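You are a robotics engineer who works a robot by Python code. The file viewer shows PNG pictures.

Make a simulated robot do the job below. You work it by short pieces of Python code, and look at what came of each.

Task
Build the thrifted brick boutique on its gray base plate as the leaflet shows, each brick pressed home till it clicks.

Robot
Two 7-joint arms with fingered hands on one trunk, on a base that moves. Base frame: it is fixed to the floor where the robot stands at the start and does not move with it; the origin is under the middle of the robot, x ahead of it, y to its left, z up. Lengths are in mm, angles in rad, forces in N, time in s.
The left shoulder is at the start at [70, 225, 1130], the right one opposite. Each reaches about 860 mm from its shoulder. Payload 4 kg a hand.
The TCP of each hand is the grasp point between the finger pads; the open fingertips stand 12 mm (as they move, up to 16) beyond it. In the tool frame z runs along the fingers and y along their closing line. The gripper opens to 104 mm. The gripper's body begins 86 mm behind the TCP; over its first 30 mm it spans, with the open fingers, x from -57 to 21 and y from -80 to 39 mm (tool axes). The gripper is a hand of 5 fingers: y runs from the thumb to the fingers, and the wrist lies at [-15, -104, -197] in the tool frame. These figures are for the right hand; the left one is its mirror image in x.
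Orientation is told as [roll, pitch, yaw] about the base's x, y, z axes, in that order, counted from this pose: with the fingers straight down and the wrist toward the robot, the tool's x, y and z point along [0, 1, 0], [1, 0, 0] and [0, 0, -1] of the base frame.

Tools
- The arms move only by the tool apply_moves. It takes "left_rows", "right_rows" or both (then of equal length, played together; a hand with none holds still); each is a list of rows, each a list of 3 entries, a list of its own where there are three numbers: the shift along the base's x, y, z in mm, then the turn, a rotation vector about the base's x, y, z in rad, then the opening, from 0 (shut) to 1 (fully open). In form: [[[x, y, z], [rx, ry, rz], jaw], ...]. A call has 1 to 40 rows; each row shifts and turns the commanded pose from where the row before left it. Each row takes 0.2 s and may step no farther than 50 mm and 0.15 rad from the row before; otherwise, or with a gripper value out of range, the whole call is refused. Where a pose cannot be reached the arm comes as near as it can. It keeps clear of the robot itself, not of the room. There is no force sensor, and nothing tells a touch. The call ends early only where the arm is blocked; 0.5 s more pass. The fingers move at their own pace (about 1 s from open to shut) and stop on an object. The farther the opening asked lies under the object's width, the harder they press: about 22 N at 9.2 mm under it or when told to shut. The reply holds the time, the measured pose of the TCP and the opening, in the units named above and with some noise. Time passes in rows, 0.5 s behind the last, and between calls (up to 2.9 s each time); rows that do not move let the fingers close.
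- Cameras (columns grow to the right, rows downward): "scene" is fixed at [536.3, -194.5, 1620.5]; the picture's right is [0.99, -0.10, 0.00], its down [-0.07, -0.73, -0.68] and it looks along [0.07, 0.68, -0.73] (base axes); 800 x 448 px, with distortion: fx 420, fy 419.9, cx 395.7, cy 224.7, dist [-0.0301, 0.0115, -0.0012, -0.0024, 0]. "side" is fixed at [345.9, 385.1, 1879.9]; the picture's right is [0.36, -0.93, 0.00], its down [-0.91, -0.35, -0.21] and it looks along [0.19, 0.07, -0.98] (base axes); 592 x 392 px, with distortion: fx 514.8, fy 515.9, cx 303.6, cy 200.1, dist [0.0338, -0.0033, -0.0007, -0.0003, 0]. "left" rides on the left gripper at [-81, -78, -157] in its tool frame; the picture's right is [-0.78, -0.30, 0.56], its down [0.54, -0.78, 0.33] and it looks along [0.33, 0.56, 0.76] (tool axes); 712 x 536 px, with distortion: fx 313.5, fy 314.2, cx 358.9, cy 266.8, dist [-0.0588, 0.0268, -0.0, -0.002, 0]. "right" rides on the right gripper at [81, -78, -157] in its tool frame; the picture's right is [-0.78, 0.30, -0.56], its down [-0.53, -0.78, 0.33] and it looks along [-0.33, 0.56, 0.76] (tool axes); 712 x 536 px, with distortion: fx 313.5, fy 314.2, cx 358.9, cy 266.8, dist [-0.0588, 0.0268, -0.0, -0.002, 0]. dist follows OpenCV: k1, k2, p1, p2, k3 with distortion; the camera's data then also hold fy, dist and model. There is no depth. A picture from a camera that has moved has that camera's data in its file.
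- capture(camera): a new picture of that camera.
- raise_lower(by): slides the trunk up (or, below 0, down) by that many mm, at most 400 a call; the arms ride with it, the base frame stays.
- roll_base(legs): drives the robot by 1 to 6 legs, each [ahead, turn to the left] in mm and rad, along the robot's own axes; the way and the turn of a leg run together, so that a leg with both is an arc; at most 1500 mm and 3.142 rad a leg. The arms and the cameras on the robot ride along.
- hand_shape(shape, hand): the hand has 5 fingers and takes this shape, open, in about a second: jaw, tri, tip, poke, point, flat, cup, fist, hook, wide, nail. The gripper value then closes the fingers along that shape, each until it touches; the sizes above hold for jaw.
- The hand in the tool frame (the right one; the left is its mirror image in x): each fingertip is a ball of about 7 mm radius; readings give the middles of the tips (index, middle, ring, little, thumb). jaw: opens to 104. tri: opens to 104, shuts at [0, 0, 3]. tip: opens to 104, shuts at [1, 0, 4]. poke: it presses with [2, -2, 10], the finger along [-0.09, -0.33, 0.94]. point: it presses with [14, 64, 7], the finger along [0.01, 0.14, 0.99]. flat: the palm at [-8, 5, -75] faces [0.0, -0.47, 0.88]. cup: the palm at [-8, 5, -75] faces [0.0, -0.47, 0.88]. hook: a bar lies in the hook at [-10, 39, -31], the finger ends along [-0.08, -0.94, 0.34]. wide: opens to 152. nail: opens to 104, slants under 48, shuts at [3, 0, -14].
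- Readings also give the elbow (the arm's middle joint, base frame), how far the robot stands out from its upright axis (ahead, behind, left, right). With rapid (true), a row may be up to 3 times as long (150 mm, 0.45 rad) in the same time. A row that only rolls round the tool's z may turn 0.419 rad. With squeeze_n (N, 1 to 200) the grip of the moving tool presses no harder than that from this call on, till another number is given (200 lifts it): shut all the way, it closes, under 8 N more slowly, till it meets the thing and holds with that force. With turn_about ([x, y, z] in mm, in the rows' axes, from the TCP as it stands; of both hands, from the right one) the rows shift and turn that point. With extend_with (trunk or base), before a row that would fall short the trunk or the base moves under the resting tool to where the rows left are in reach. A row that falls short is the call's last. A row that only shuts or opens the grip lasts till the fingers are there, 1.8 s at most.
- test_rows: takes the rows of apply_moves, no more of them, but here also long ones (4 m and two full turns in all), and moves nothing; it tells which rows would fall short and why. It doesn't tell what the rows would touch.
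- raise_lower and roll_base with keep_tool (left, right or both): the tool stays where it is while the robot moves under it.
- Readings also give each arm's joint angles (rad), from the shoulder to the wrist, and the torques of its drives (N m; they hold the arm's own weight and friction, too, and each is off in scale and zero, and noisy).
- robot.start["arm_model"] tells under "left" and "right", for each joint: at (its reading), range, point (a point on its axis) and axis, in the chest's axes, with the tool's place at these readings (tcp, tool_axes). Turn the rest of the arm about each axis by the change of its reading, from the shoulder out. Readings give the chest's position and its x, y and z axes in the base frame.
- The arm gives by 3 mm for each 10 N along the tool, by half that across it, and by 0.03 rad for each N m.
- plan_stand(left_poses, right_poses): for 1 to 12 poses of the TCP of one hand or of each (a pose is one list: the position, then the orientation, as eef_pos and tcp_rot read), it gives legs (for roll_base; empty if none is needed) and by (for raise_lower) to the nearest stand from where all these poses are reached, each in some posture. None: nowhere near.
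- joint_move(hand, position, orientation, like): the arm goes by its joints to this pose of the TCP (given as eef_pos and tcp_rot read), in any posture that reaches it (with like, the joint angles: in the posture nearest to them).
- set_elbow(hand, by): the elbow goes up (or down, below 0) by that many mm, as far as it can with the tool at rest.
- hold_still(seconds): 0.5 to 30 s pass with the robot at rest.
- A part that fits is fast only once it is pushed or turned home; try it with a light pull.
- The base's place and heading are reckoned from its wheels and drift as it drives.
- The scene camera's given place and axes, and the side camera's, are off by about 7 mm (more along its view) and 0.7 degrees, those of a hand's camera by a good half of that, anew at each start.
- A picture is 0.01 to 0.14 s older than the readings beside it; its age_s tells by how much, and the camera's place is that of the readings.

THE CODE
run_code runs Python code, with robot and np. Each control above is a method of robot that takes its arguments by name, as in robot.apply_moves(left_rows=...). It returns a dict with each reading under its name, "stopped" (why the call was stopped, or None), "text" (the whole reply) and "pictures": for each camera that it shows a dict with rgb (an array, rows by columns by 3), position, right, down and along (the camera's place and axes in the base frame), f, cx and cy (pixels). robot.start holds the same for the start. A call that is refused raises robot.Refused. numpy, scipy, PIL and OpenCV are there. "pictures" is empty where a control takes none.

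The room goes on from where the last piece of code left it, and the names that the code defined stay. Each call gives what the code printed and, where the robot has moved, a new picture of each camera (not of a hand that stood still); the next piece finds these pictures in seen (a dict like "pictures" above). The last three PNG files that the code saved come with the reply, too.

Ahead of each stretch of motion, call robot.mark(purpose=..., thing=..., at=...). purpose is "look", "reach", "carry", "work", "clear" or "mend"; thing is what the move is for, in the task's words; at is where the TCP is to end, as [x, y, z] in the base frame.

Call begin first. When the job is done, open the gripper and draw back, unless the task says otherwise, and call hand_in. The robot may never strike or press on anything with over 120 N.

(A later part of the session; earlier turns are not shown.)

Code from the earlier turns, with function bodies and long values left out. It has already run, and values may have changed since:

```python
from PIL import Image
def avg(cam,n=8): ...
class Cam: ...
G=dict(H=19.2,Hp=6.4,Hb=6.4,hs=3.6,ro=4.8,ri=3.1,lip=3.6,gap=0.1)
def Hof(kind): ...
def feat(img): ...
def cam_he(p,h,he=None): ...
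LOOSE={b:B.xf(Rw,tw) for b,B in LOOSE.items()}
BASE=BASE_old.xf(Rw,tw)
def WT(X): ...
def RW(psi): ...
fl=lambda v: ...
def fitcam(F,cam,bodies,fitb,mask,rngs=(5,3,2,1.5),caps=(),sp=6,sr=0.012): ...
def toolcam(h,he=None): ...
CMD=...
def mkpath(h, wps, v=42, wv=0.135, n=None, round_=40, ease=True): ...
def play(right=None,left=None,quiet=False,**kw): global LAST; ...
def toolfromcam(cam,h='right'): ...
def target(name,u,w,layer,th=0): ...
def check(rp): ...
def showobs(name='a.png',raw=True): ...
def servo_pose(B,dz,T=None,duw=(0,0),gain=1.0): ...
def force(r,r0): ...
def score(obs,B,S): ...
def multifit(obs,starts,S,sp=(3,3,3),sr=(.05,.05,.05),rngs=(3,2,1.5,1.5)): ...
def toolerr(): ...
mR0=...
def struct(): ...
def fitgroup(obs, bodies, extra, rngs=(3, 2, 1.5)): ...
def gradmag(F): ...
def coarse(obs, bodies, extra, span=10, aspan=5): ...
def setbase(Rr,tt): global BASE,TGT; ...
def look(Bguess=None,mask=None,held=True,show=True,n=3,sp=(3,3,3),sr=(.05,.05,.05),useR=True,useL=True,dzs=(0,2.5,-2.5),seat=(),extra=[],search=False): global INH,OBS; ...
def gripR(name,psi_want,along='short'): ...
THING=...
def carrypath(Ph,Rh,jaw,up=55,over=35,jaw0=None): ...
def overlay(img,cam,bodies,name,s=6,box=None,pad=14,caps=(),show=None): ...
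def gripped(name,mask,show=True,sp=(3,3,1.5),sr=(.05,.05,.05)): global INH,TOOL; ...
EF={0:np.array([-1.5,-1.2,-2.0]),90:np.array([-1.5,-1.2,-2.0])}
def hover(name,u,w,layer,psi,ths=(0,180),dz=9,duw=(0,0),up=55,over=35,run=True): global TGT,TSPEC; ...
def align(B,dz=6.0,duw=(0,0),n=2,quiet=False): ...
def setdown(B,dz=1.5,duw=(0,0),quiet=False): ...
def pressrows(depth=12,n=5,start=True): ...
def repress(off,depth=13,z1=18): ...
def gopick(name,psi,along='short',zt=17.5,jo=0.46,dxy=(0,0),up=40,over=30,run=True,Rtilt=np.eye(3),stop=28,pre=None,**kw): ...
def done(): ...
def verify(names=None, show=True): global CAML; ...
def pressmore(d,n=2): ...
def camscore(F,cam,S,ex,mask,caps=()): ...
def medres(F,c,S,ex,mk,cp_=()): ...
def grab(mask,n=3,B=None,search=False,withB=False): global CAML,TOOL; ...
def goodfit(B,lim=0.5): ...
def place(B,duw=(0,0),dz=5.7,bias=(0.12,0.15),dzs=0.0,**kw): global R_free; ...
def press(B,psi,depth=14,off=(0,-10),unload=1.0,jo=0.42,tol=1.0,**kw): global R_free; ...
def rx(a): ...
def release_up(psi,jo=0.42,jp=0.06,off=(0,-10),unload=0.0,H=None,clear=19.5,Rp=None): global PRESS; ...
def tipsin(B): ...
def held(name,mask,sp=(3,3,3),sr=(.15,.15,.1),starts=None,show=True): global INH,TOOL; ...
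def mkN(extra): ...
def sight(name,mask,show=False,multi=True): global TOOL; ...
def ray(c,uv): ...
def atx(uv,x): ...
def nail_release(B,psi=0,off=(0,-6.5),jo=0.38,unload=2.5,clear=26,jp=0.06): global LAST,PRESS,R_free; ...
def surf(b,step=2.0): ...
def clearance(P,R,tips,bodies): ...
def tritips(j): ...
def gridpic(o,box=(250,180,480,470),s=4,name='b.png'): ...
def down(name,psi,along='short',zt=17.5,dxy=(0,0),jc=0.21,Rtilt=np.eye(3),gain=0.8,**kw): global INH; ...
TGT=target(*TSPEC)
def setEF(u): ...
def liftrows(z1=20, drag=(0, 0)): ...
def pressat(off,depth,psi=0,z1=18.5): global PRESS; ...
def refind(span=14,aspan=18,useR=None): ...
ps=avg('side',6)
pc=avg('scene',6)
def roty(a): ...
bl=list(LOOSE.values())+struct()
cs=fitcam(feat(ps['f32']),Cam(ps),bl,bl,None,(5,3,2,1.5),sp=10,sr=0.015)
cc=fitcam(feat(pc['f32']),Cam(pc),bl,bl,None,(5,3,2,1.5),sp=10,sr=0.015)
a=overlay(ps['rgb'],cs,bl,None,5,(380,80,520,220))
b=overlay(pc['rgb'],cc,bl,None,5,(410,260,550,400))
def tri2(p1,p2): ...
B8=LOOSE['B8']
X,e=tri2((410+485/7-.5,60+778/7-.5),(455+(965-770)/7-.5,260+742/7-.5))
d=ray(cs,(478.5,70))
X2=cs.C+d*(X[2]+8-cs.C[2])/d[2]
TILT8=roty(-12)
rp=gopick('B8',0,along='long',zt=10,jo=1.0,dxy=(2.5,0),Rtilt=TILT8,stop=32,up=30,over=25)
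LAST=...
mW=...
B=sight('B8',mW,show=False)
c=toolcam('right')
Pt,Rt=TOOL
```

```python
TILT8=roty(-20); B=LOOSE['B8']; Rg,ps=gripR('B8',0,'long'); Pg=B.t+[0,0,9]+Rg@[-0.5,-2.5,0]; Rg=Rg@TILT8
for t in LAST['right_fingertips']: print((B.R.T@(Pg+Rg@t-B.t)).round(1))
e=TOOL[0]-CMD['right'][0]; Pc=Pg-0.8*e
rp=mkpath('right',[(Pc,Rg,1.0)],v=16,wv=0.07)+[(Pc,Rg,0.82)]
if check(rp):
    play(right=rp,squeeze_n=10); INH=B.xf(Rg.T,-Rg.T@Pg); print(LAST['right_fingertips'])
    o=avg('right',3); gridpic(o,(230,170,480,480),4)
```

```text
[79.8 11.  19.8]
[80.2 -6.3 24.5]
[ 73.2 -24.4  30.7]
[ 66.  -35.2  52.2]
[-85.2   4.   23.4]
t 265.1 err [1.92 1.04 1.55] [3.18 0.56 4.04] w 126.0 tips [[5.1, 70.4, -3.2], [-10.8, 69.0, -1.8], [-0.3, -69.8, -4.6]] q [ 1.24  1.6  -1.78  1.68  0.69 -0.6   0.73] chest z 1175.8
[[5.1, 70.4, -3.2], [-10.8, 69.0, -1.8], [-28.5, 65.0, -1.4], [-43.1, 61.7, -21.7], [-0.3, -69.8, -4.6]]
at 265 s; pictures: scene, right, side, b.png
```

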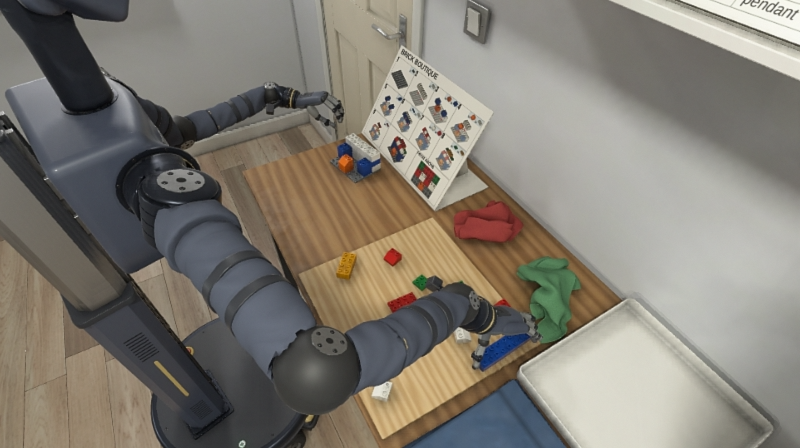

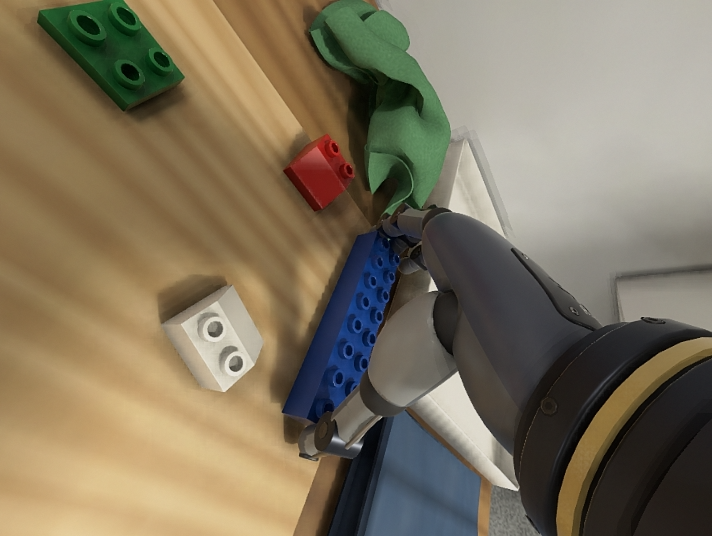

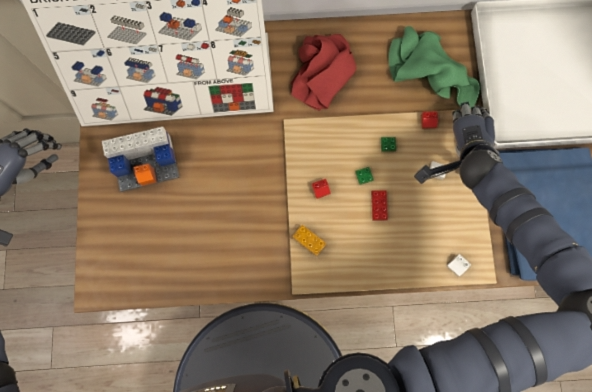

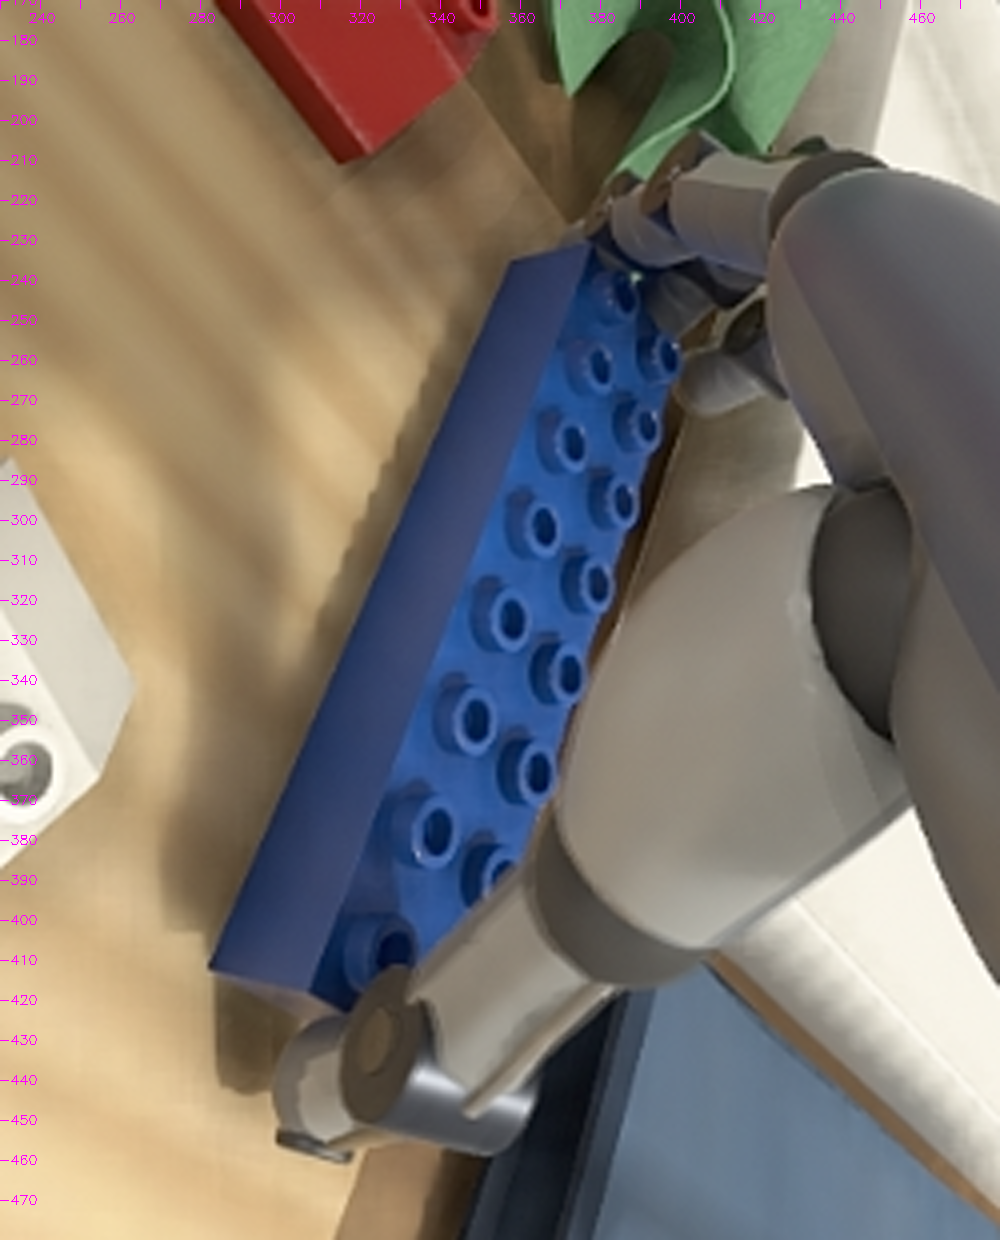

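```python
mW8=mkN([[(470,215),(432,202),(420,206),(404,200),(392,210),(380,214),(372,226),(384,237),(392,243),(400,256),(398,270),(408,277),(424,272),(432,288),(400,308),(380,335),(368,368),(360,386),(333,409),(322,411),(314,424),(300,430),(296,446),(299,459),(320,464),(360,461),(366,446),(392,420),(420,412),(470,370)]])
P,R,j=CMD['right']; robot.mark(purpose='carry',thing=THING['B8'],at=fl(target('B8',0,0,2,0).t+[0,0,9]))
play(right=[(P,R,0.795)]+[(P+[0,0,z],R,0.795) for z in (4,12,21)]); print(LAST['right_fingertips'])
B=held('B8',mW8,show=False); print([(B.R.T@(TOOL[0]+TOOL[1]@np.array(t)-B.t)).round(1).tolist() for t in LAST['right_fingertips']])
o=avg('right',3); overlay(255*(o['f32']/255)**.8,Cam(o).moved(np.zeros(3),np.zeros(3)) if False else cam_he(o,'right'),[INH.xf(*toolfromcam(cam_he(o,'right'))[::-1])],'a.png',4,(250,190,460,470));
```

```text
t 266.7 err [ 1.92  1.54 -0.45] [2.71 1.44 4.04] w 124.0 tips [[6.3, 71.2, -4.0], [-10.8, 69.0, -1.8], [-0.9, -69.5, -5.2]] q [ 1.26  1.63 -1.74  1.71  0.75 -0.64  0.66] chest z 1175.8
[[6.3, 71.2, -4.0], [-10.8, 69.0, -1.8], [-26.4, 63.6, -1.6], [-42.5, 61.1, -21.2], [-0.9, -69.5, -5.2]]
held B8 t=[ 2.85  0.41 11.67] rpy=[-161.86   -0.32   89.79] [(665, 0.23)] lift 20.64 tilt [-2.01  0.26] tips [[70.7, 8.0, 14.3], [68.5, -8.9, 17.5], [-70.0, 1.8, 16.7]]
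[[70.7, 8.0, 14.3], [68.5, -8.9, 17.5], [63.0, -23.8, 22.1], [60.3, -33.0, 45.7], [-70.0, 1.8, 16.7]]
at 267 s; pictures: scene, right, side, a.png
```

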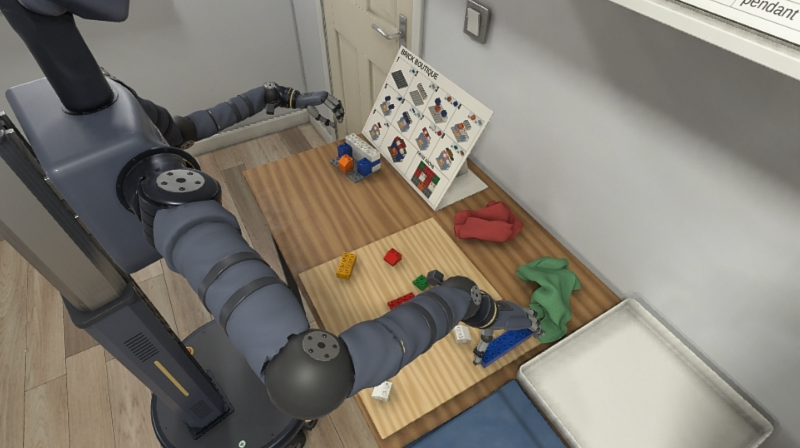

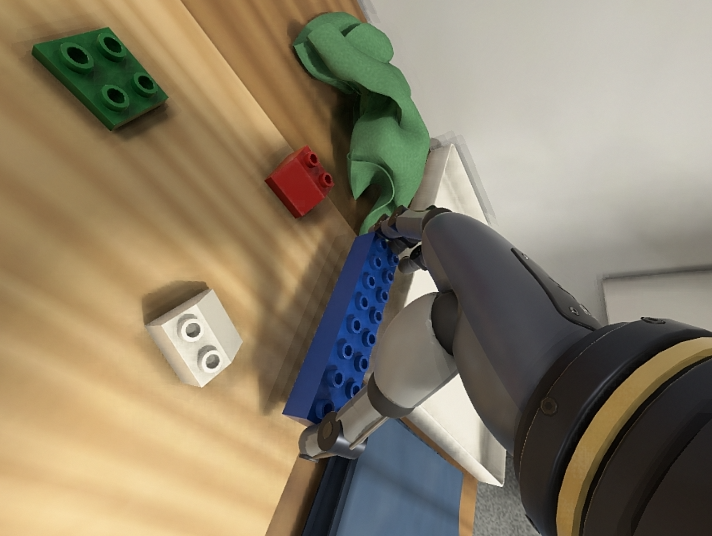

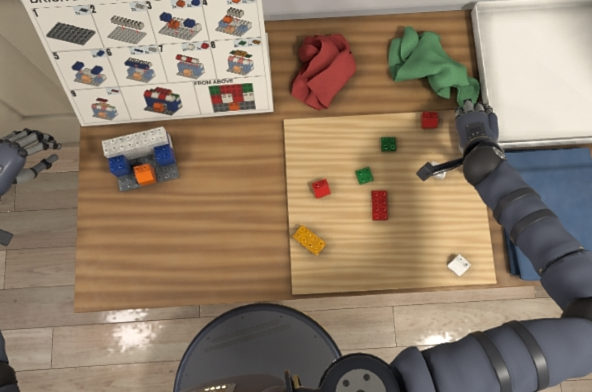

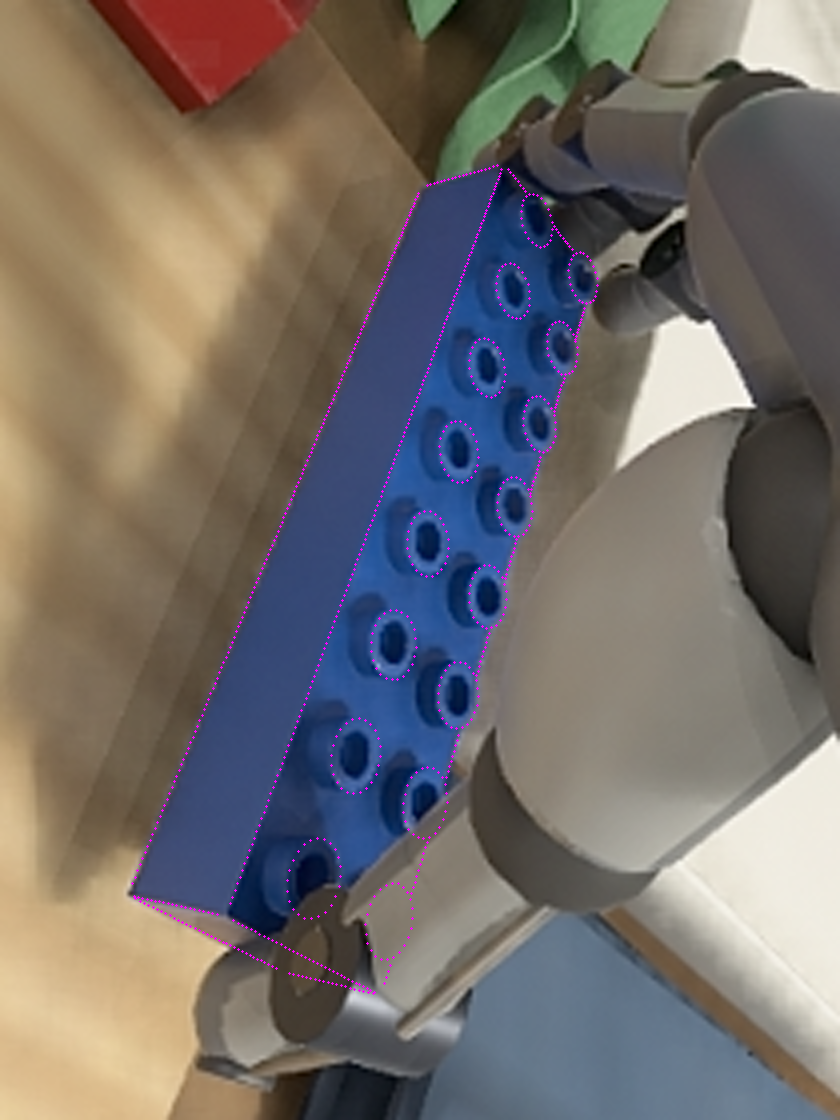

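```python
MASK=mW8; EF[90]=np.array([0.8,2.5,-1.0])
INH.t=INH.t+np.array([0.2,-0.8,-0.5])
rp=hover('B8',0,0,2,90,dz=13,duw=(0,-5),up=45,over=30)
R_free=LAST; B=look(); print([(BASE.R.T@(TOOL[0]+TOOL[1]@np.array(t)-TGT.t)).round(1).tolist() for t in LAST['right_fingertips']])
```

```text
('B8', 0, 0, 2, 180) rot from nominal 18.1 rows 22
t 271.6 err [ 1.57  0.35 -0.96] [-5.91 -1.09  1.31] w 122.3 tips [[5.5, 70.0, -4.4], [-10.8, 69.0, -1.8], [-0.3, -69.2, -4.5]] q [ 1.4   0.32 -1.7   1.4   1.5  -0.66 -0.58] chest z 1180.4
plate moved [0.4  0.08] -0.13 fitR (1210, 0.34) fitL (1018, 0.32)
B8 off uwz [-0.14 -5.29 11.53] rot [ 1.3  -0.19 -0.3 ] fit [(663, 0.29), (481, 0.31)] | tool-cmd [ 1.45  2.23 -1.91] [-0.16 -0.11  0.11] inh [ 3.12  0.03 11.73] [-163.32   -0.56   90.29]
[[-70.0, -12.7, 26.5], [-69.1, 3.6, 29.0], [-63.7, 18.5, 33.6], [-61.1, 27.8, 57.2], [69.2, -6.9, 27.7]]
at 272 s; pictures: scene, right, side, a.png
```

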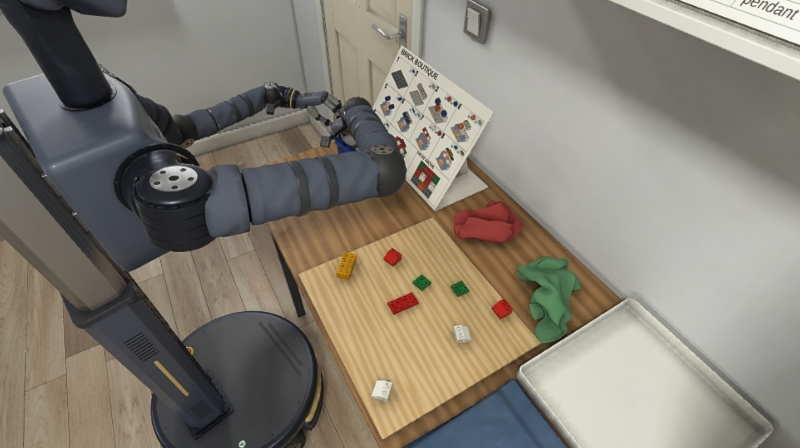

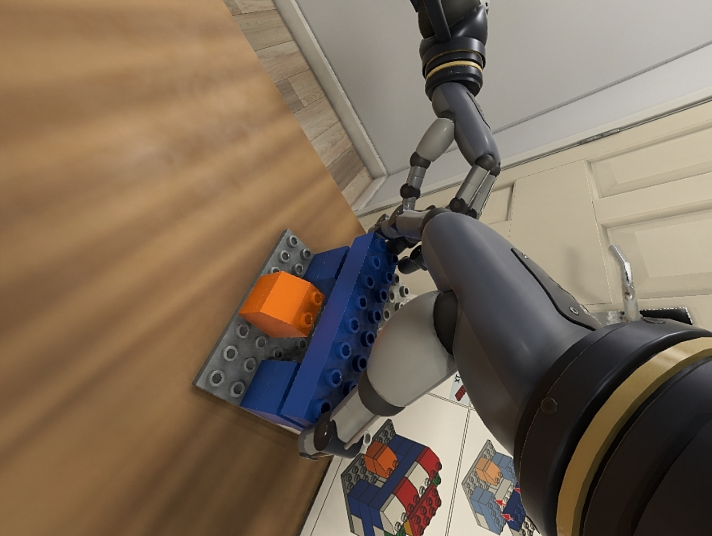

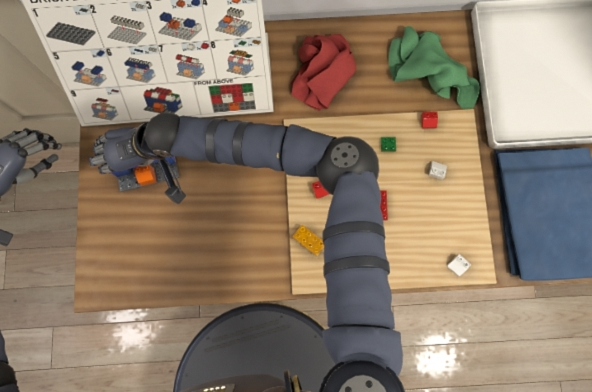

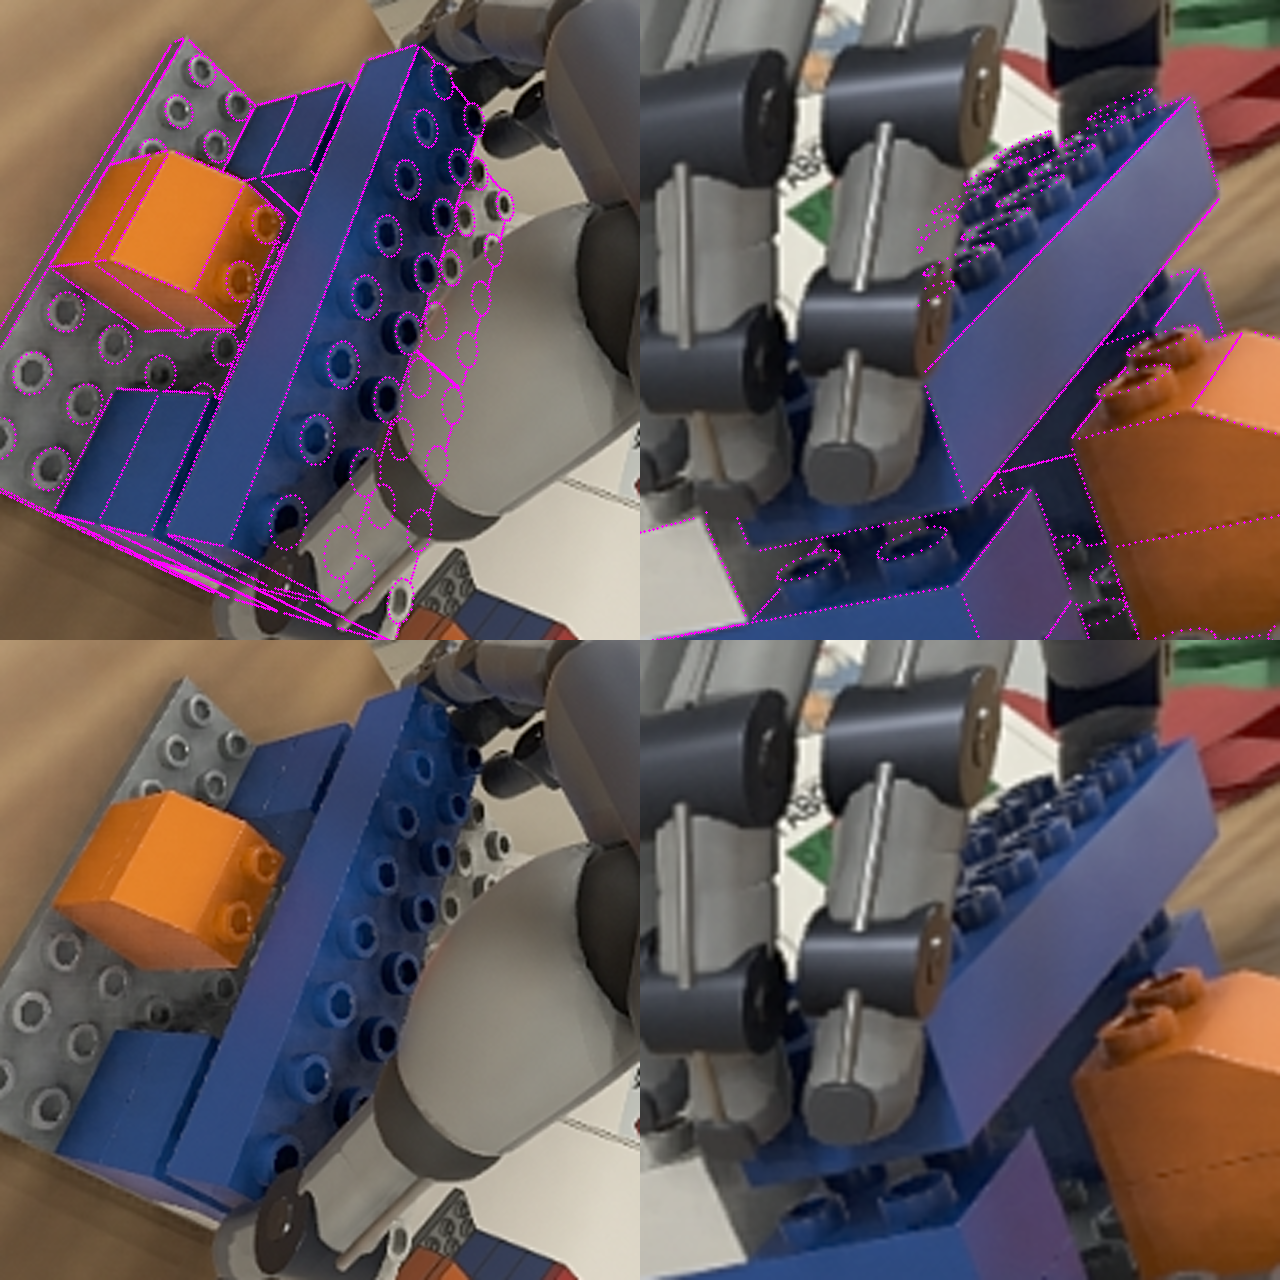

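```python
def T5(): return TGT.moved(np.zeros(3),BASE.R@np.array([np.radians(5),0,0]))
P,R=servo_pose(B,7.3,T=T5(),duw=(0.0,-0.4)); j=CMD['right'][2]
play(right=mkpath('right',[(P+[0,0,1.5],R,j),(P,R,j)],n=4,round_=0)); print('force',force(LAST,R_free))
B=look(); print([(BASE.R.T@(TOOL[0]+TOOL[1]@np.array(t)-TGT.t)).round(1).tolist() for t in LAST['right_fingertips']])
```

```text
t 272.9 err [ 1.15  1.27 -1.56] [-9.08  3.46 -1.6 ] w 126.2 tips [[5.8, 69.0, -3.1], [-10.3, 67.7, -0.2], [0.4, -71.9, -5.8]] q [ 1.4   0.33 -1.72  1.43  1.4  -0.61 -0.53] chest z 1180.4
force [-1.21  0.62 -1.59]
plate moved [-0.08 -0.06] -0.03 fitR (1210, 0.34) fitL (952, 0.3)
B8 off uwz [ 1.12 -1.36  7.39] rot [ 4.02 -0.31 -0.08] fit [(645, 0.29), (428, 0.24)] | tool-cmd [ 1.24  1.21 -1.84] [-0.31 -0.2  -0.27] inh [ 3.09 -1.18 11.72] [-162.5    -0.67   89.98]
[[-69.0, -9.5, 20.6], [-67.7, 6.6, 23.8], [-63.6, 21.0, 31.0], [-61.0, 28.8, 55.1], [71.9, -5.1, 24.3]]
at 273 s; pictures: scene, right, side, a.png
```

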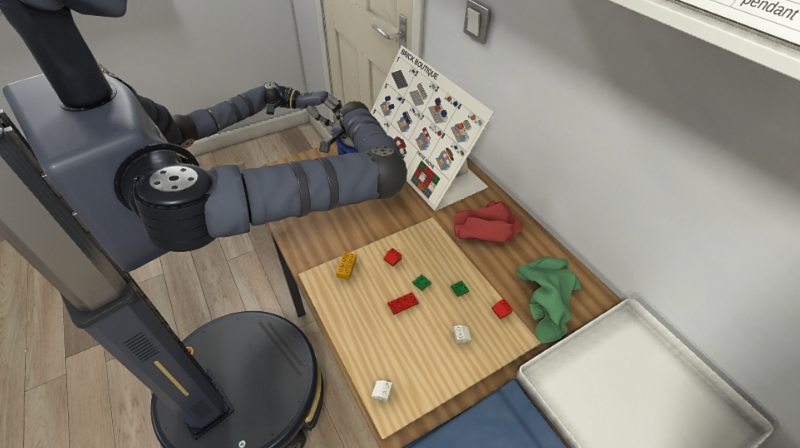

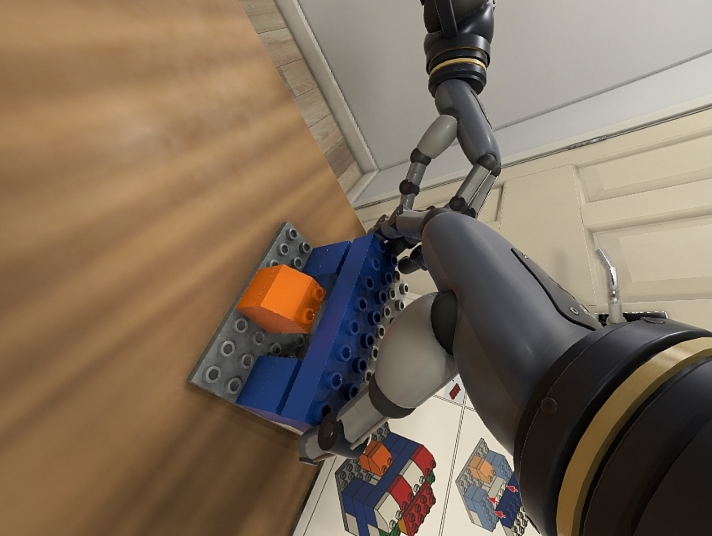

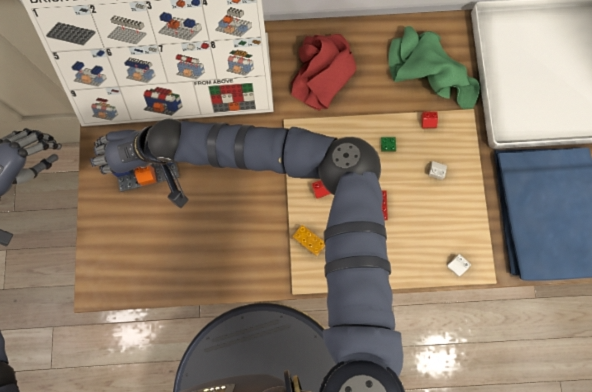

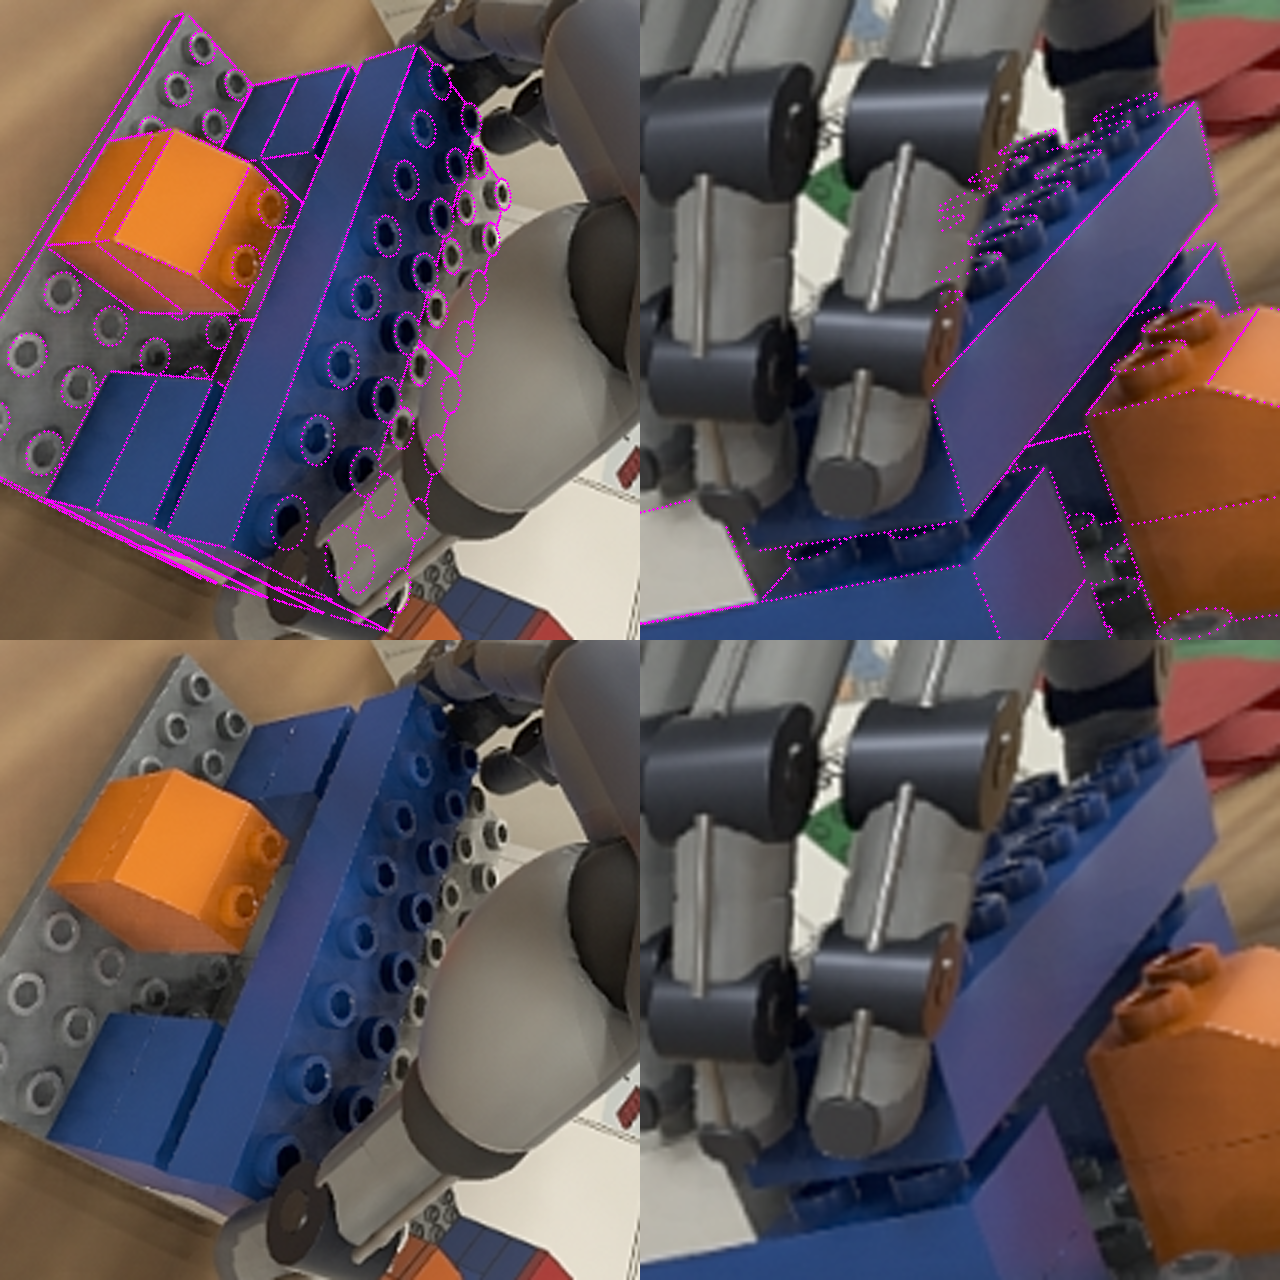

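```python
P,R=servo_pose(B,4.4,T=TGT.moved(np.zeros(3),BASE.R@np.array([np.radians(4.5),0,0])),duw=(0.1,0.1)); j=CMD['right'][2]
play(right=[(P+[0,0,2.3],R,j),(P+[0,0,1.2],R,j),(P,R,j)]); print('force',force(LAST,R_free))
B=look(); print([(BASE.R.T@(TOOL[0]+TOOL[1]@np.array(t)-TGT.t)).round(1).tolist() for t in LAST['right_fingertips']])
```

```text
t 274.1 err [ 2.12 -0.6  -0.76] [-4.29 -0.01 -0.41] w 123.0 tips [[6.0, 69.9, -3.6], [-9.9, 68.3, -2.2], [0.0, -69.5, -3.8]] q [ 1.39  0.33 -1.72  1.43  1.39 -0.59 -0.53] chest z 1180.4
force [-0.48 -0.22 -0.89]
plate moved [-0.11  0.19] 0.11 fitR (1202, 0.33) fitL (948, 0.33)
B8 off uwz [-0.46  0.25  4.69] rot [5.54 0.31 0.2 ] fit [(667, 0.26), (439, 0.22)] | tool-cmd [ 1.71  1.31 -1.04] [ 0.01 -0.1   0.  ] inh [ 3.13 -0.09 12.26] [-163.21   -0.46   89.99]
[[-70.2, -8.9, 19.2], [-68.7, 6.4, 23.9], [-64.0, 21.9, 29.5], [-61.2, 29.3, 53.8], [69.2, -2.5, 19.9]]
at 274 s; pictures: scene, right, side, a.png
```

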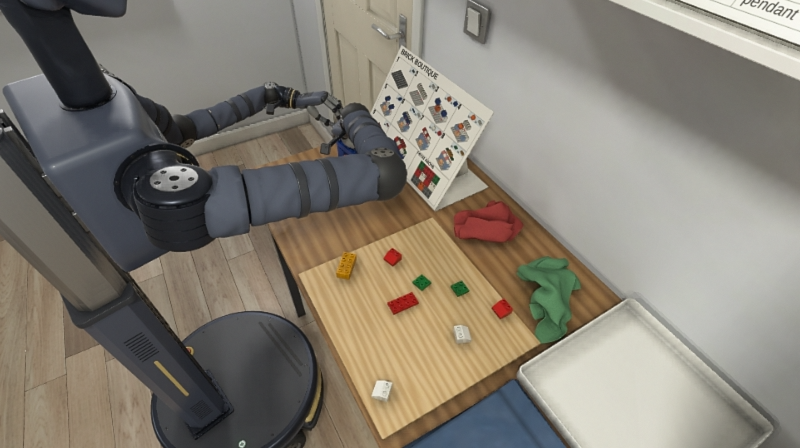

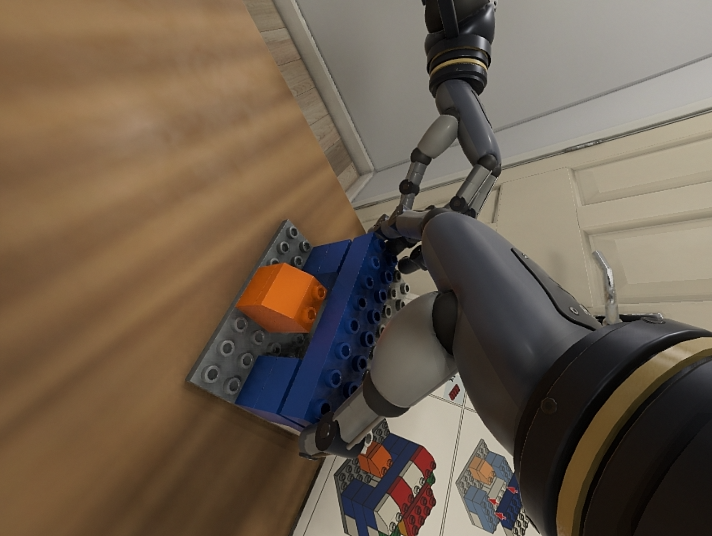

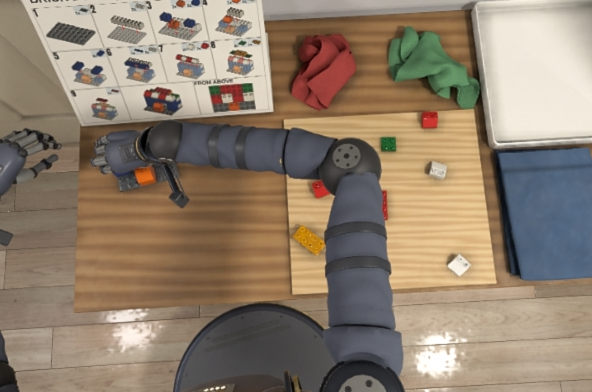

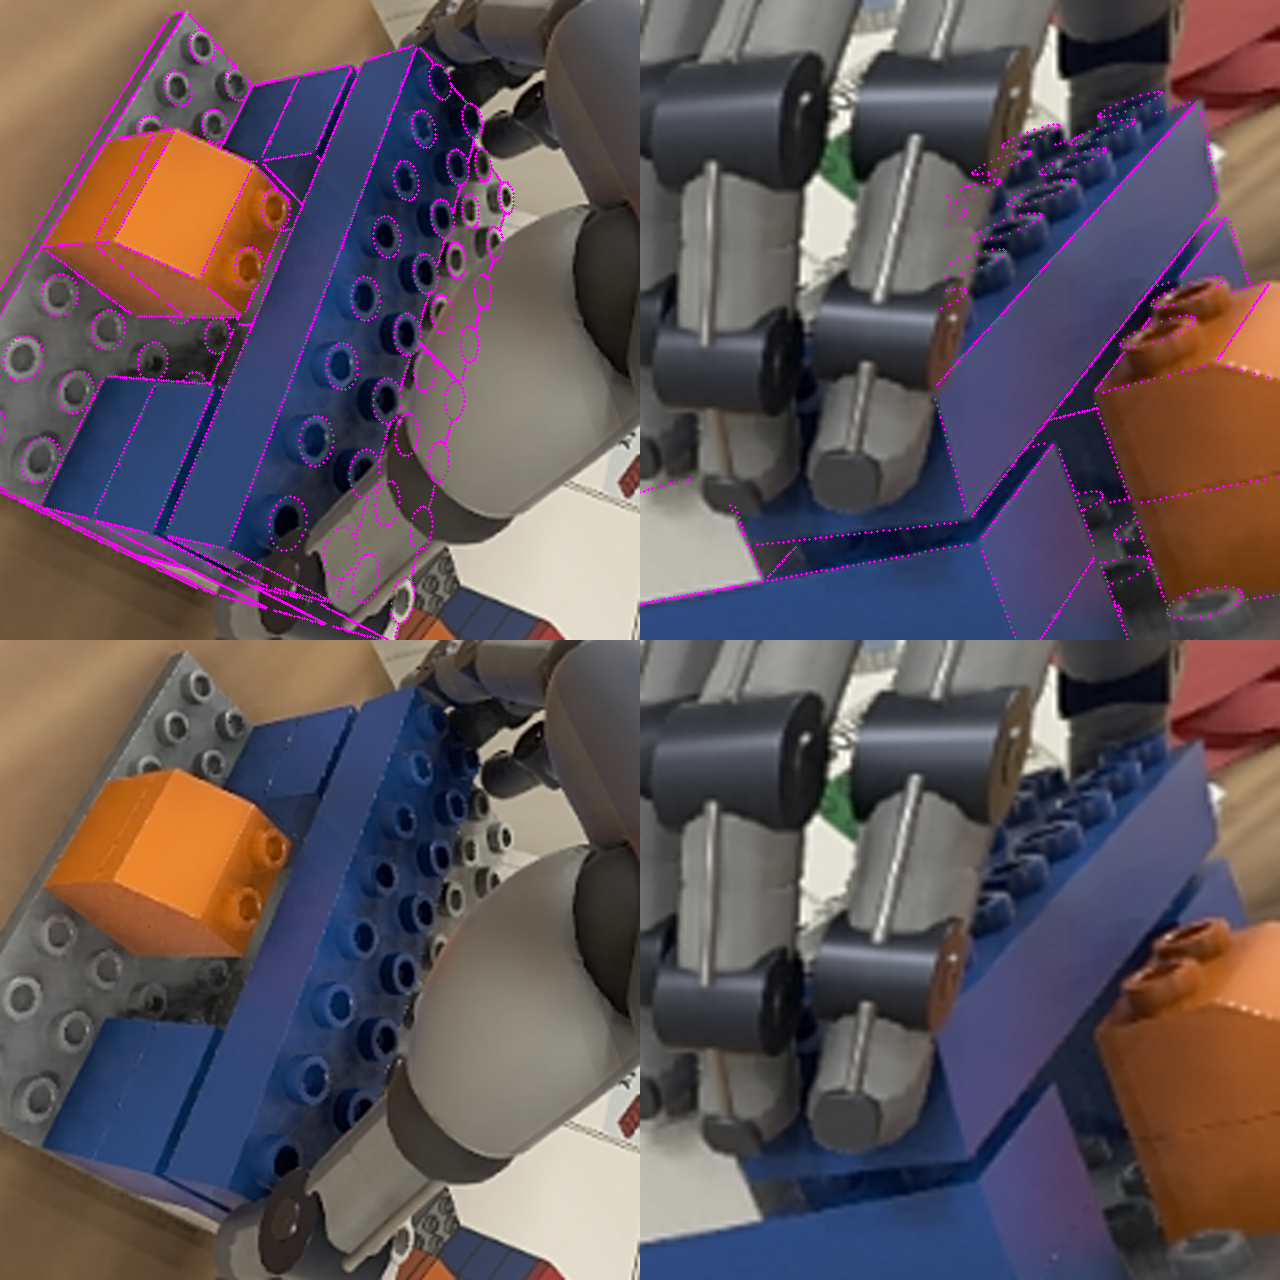

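```python
P,R,j=CMD['right']; P=P+BASE.R@[0.3,0,-0.4]
play(right=[(P,R,0.83),(P,R,0.87),(P,R,0.94)],squeeze_n=200)
B=look(Bguess=TGT.moved(np.array([0,0,3.8]),[0,0,0]),held=False,dzs=(0,1.5),mask=mW|mW8)
```

```text
t 275.5 err [ 1.74  0.04 -0.86] [-2.69  1.19 -0.41] w 142.9 tips [[6.6, 77.5, -10.8], [-11.1, 77.4, -9.1], [0.3, -79.3, -10.1]] q [ 1.39  0.33 -1.72  1.43  1.39 -0.59 -0.53] chest z 1180.4
plate moved [-0.83  0.05] -0.08 fitR (1202, 0.33) fitL (943, 0.31)
B8 off uwz [-0.15  0.26  4.4 ] rot [6.46 0.22 0.08] fit [(670, 0.26), (483, 0.2)] | tool-cmd [ 1.5   1.41 -0.93] [ 0.01 -0.12 -0.02]
at 276 s; pictures: scene, right, side, a.png
```

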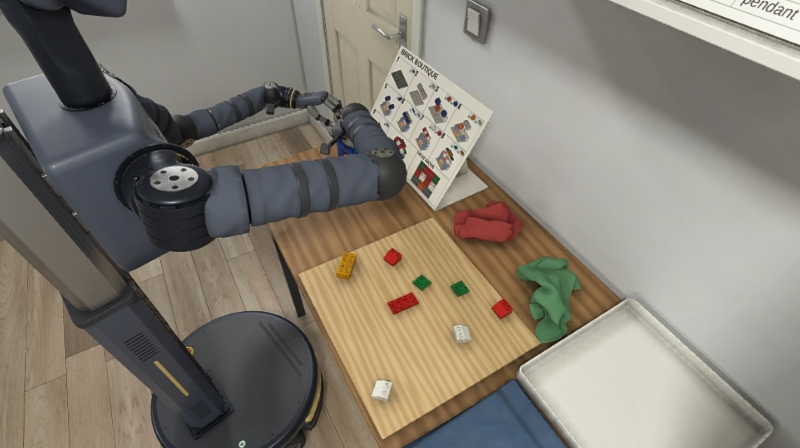

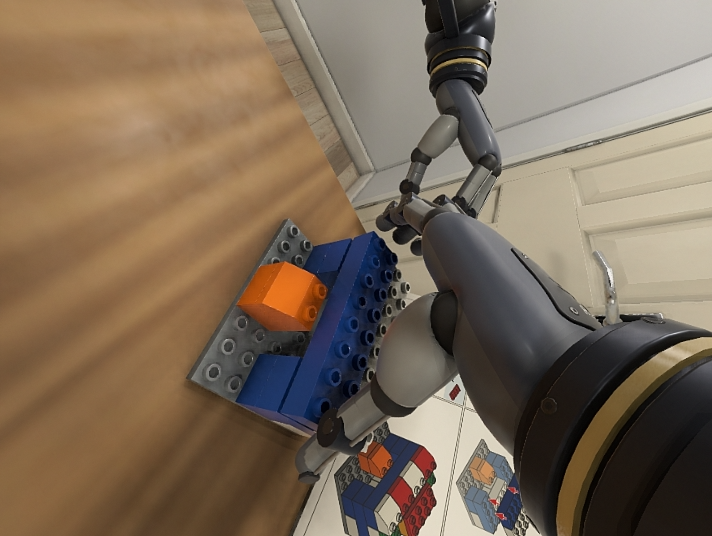

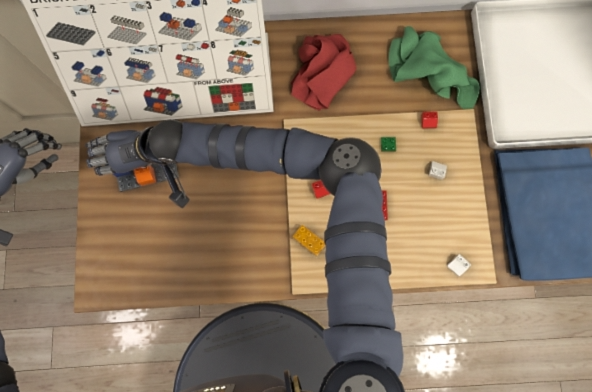

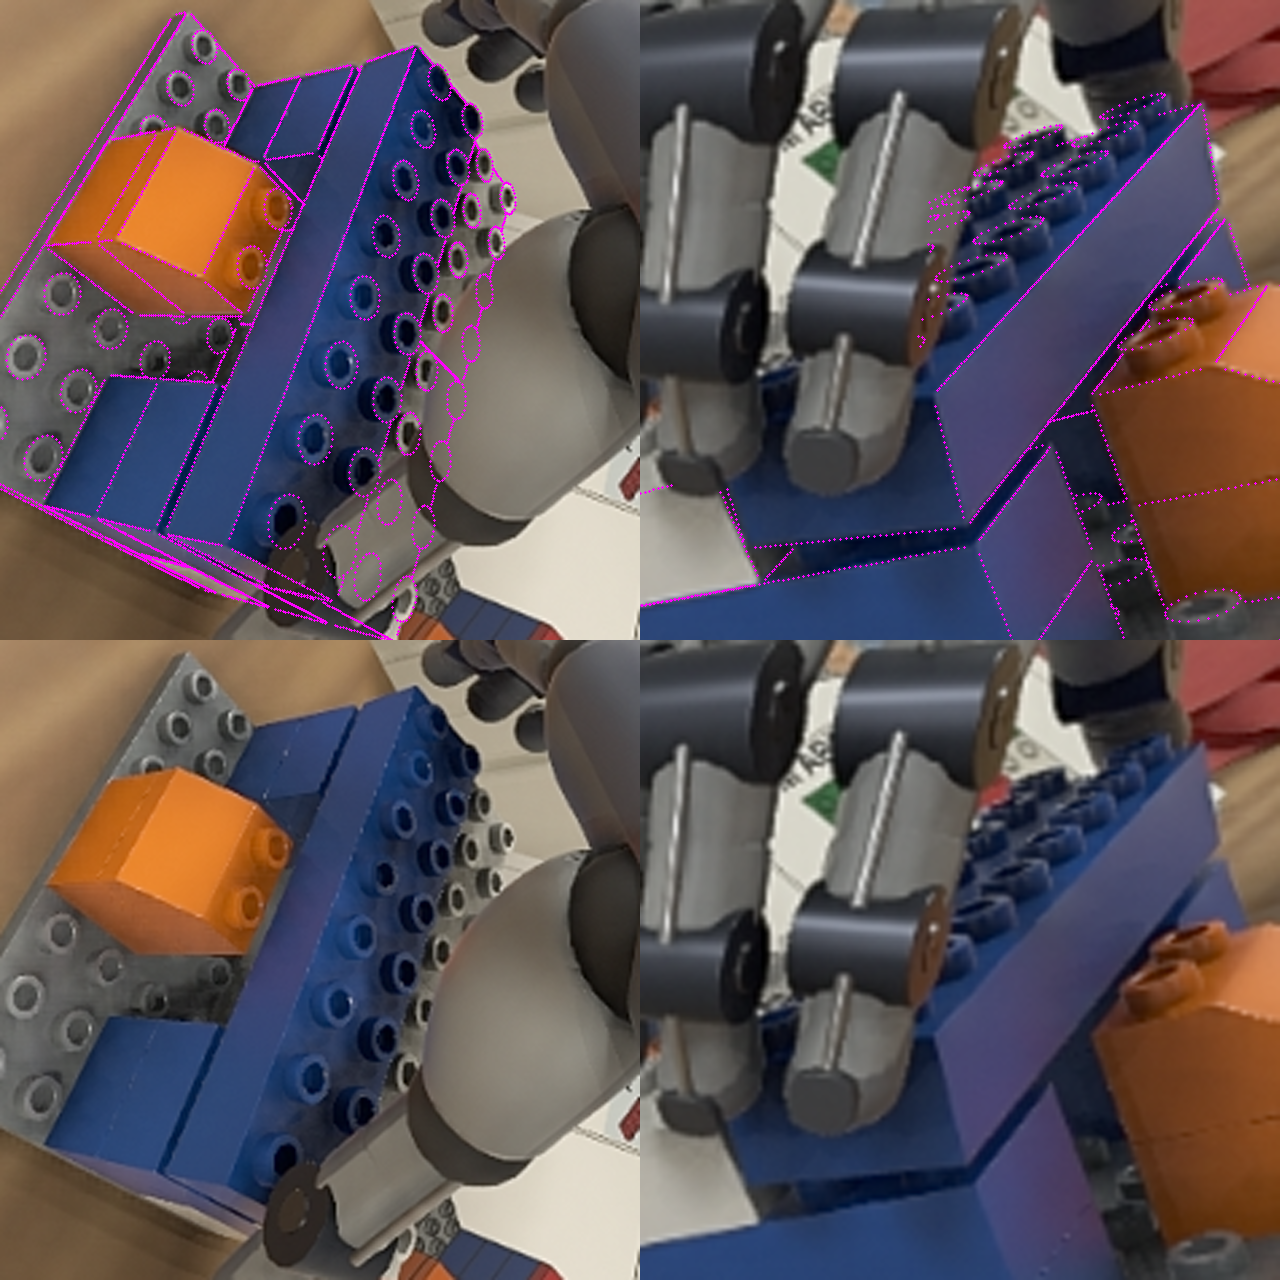

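```python
def to_press(B,psi,off,jo,clear=27,unload=0,shape=True,jp=0.0,mask=None):
    global PRESS,LAST,R_free
    robot.mark(purpose='work',thing=THING[B.name],at=fl(TGT.t+[0,0,Hof(B.spec[2])+14]))
    P,R,j=CMD['right']; Rp=RW(psi); H=Hof(TGT.spec[2]); top=TGT.t+[0,0,H+G['hs']]+Rp@[off[0],off[1],0]
    Pb=top+[0,0,clear]-BASE.R@EF[psi]; PRESS=dict(top=top,R=Rp,psi=psi,jp=jp,Pb=Pb); h=Pb[2]-P[2]
    rp=mkpath('right',[(P+[0,0,h*.5],R,jo),(Pb,Rp,0.72)],v=14,round_=6)
    play(right=rp,quiet=True,squeeze_n=200)
    LAST=robot.hand_shape(shape='tri',hand='right'); CMD['right'][2]=1.0
    play(right=[(Pb,Rp,0.6),(Pb-[0,0,2],Rp,0.3),(Pb-[0,0,4],Rp,jp),(Pb-[0,0,6],Rp,jp)]); R_free=LAST
    return look(Bguess=B,held=False,dzs=(0,),seat=(3.8,),mask=mR0)
EF[90]=np.array([1.5,1.6,-1.0])
B=to_press(B,90,(0,3),0.94); print(tipsin(TGT))
```

```text
t 280.7 err [ 3.51  0.43 -0.89] [-0.42 -2.8   3.66] w 30.6 tips [[9.7, 19.5, 3.8], [-8.2, 22.5, 4.1], [0.2, -23.7, 3.2]] q [ 1.39  0.18 -1.56  1.05  1.9  -0.99 -0.85] chest z 1179.9
plate moved [-0.08 -0.01] 0.05 fitR (1289, 0.3) fitL (1220, 0.38)
B8 off uwz [-0.05  0.15  4.45] rot [ 6.56  0.18 -0.03] fit [(554, 0.2), (611, 0.29)] | tool-cmd [ 2.04  3.25 -1.75] [-0.05 -0.16  0.24]
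[[21.8, 8.1, 40.2], [24.9, -9.8, 39.9], [-21.3, -1.5, 40.9]]
at 281 s; pictures: scene, right, side, a.png
```

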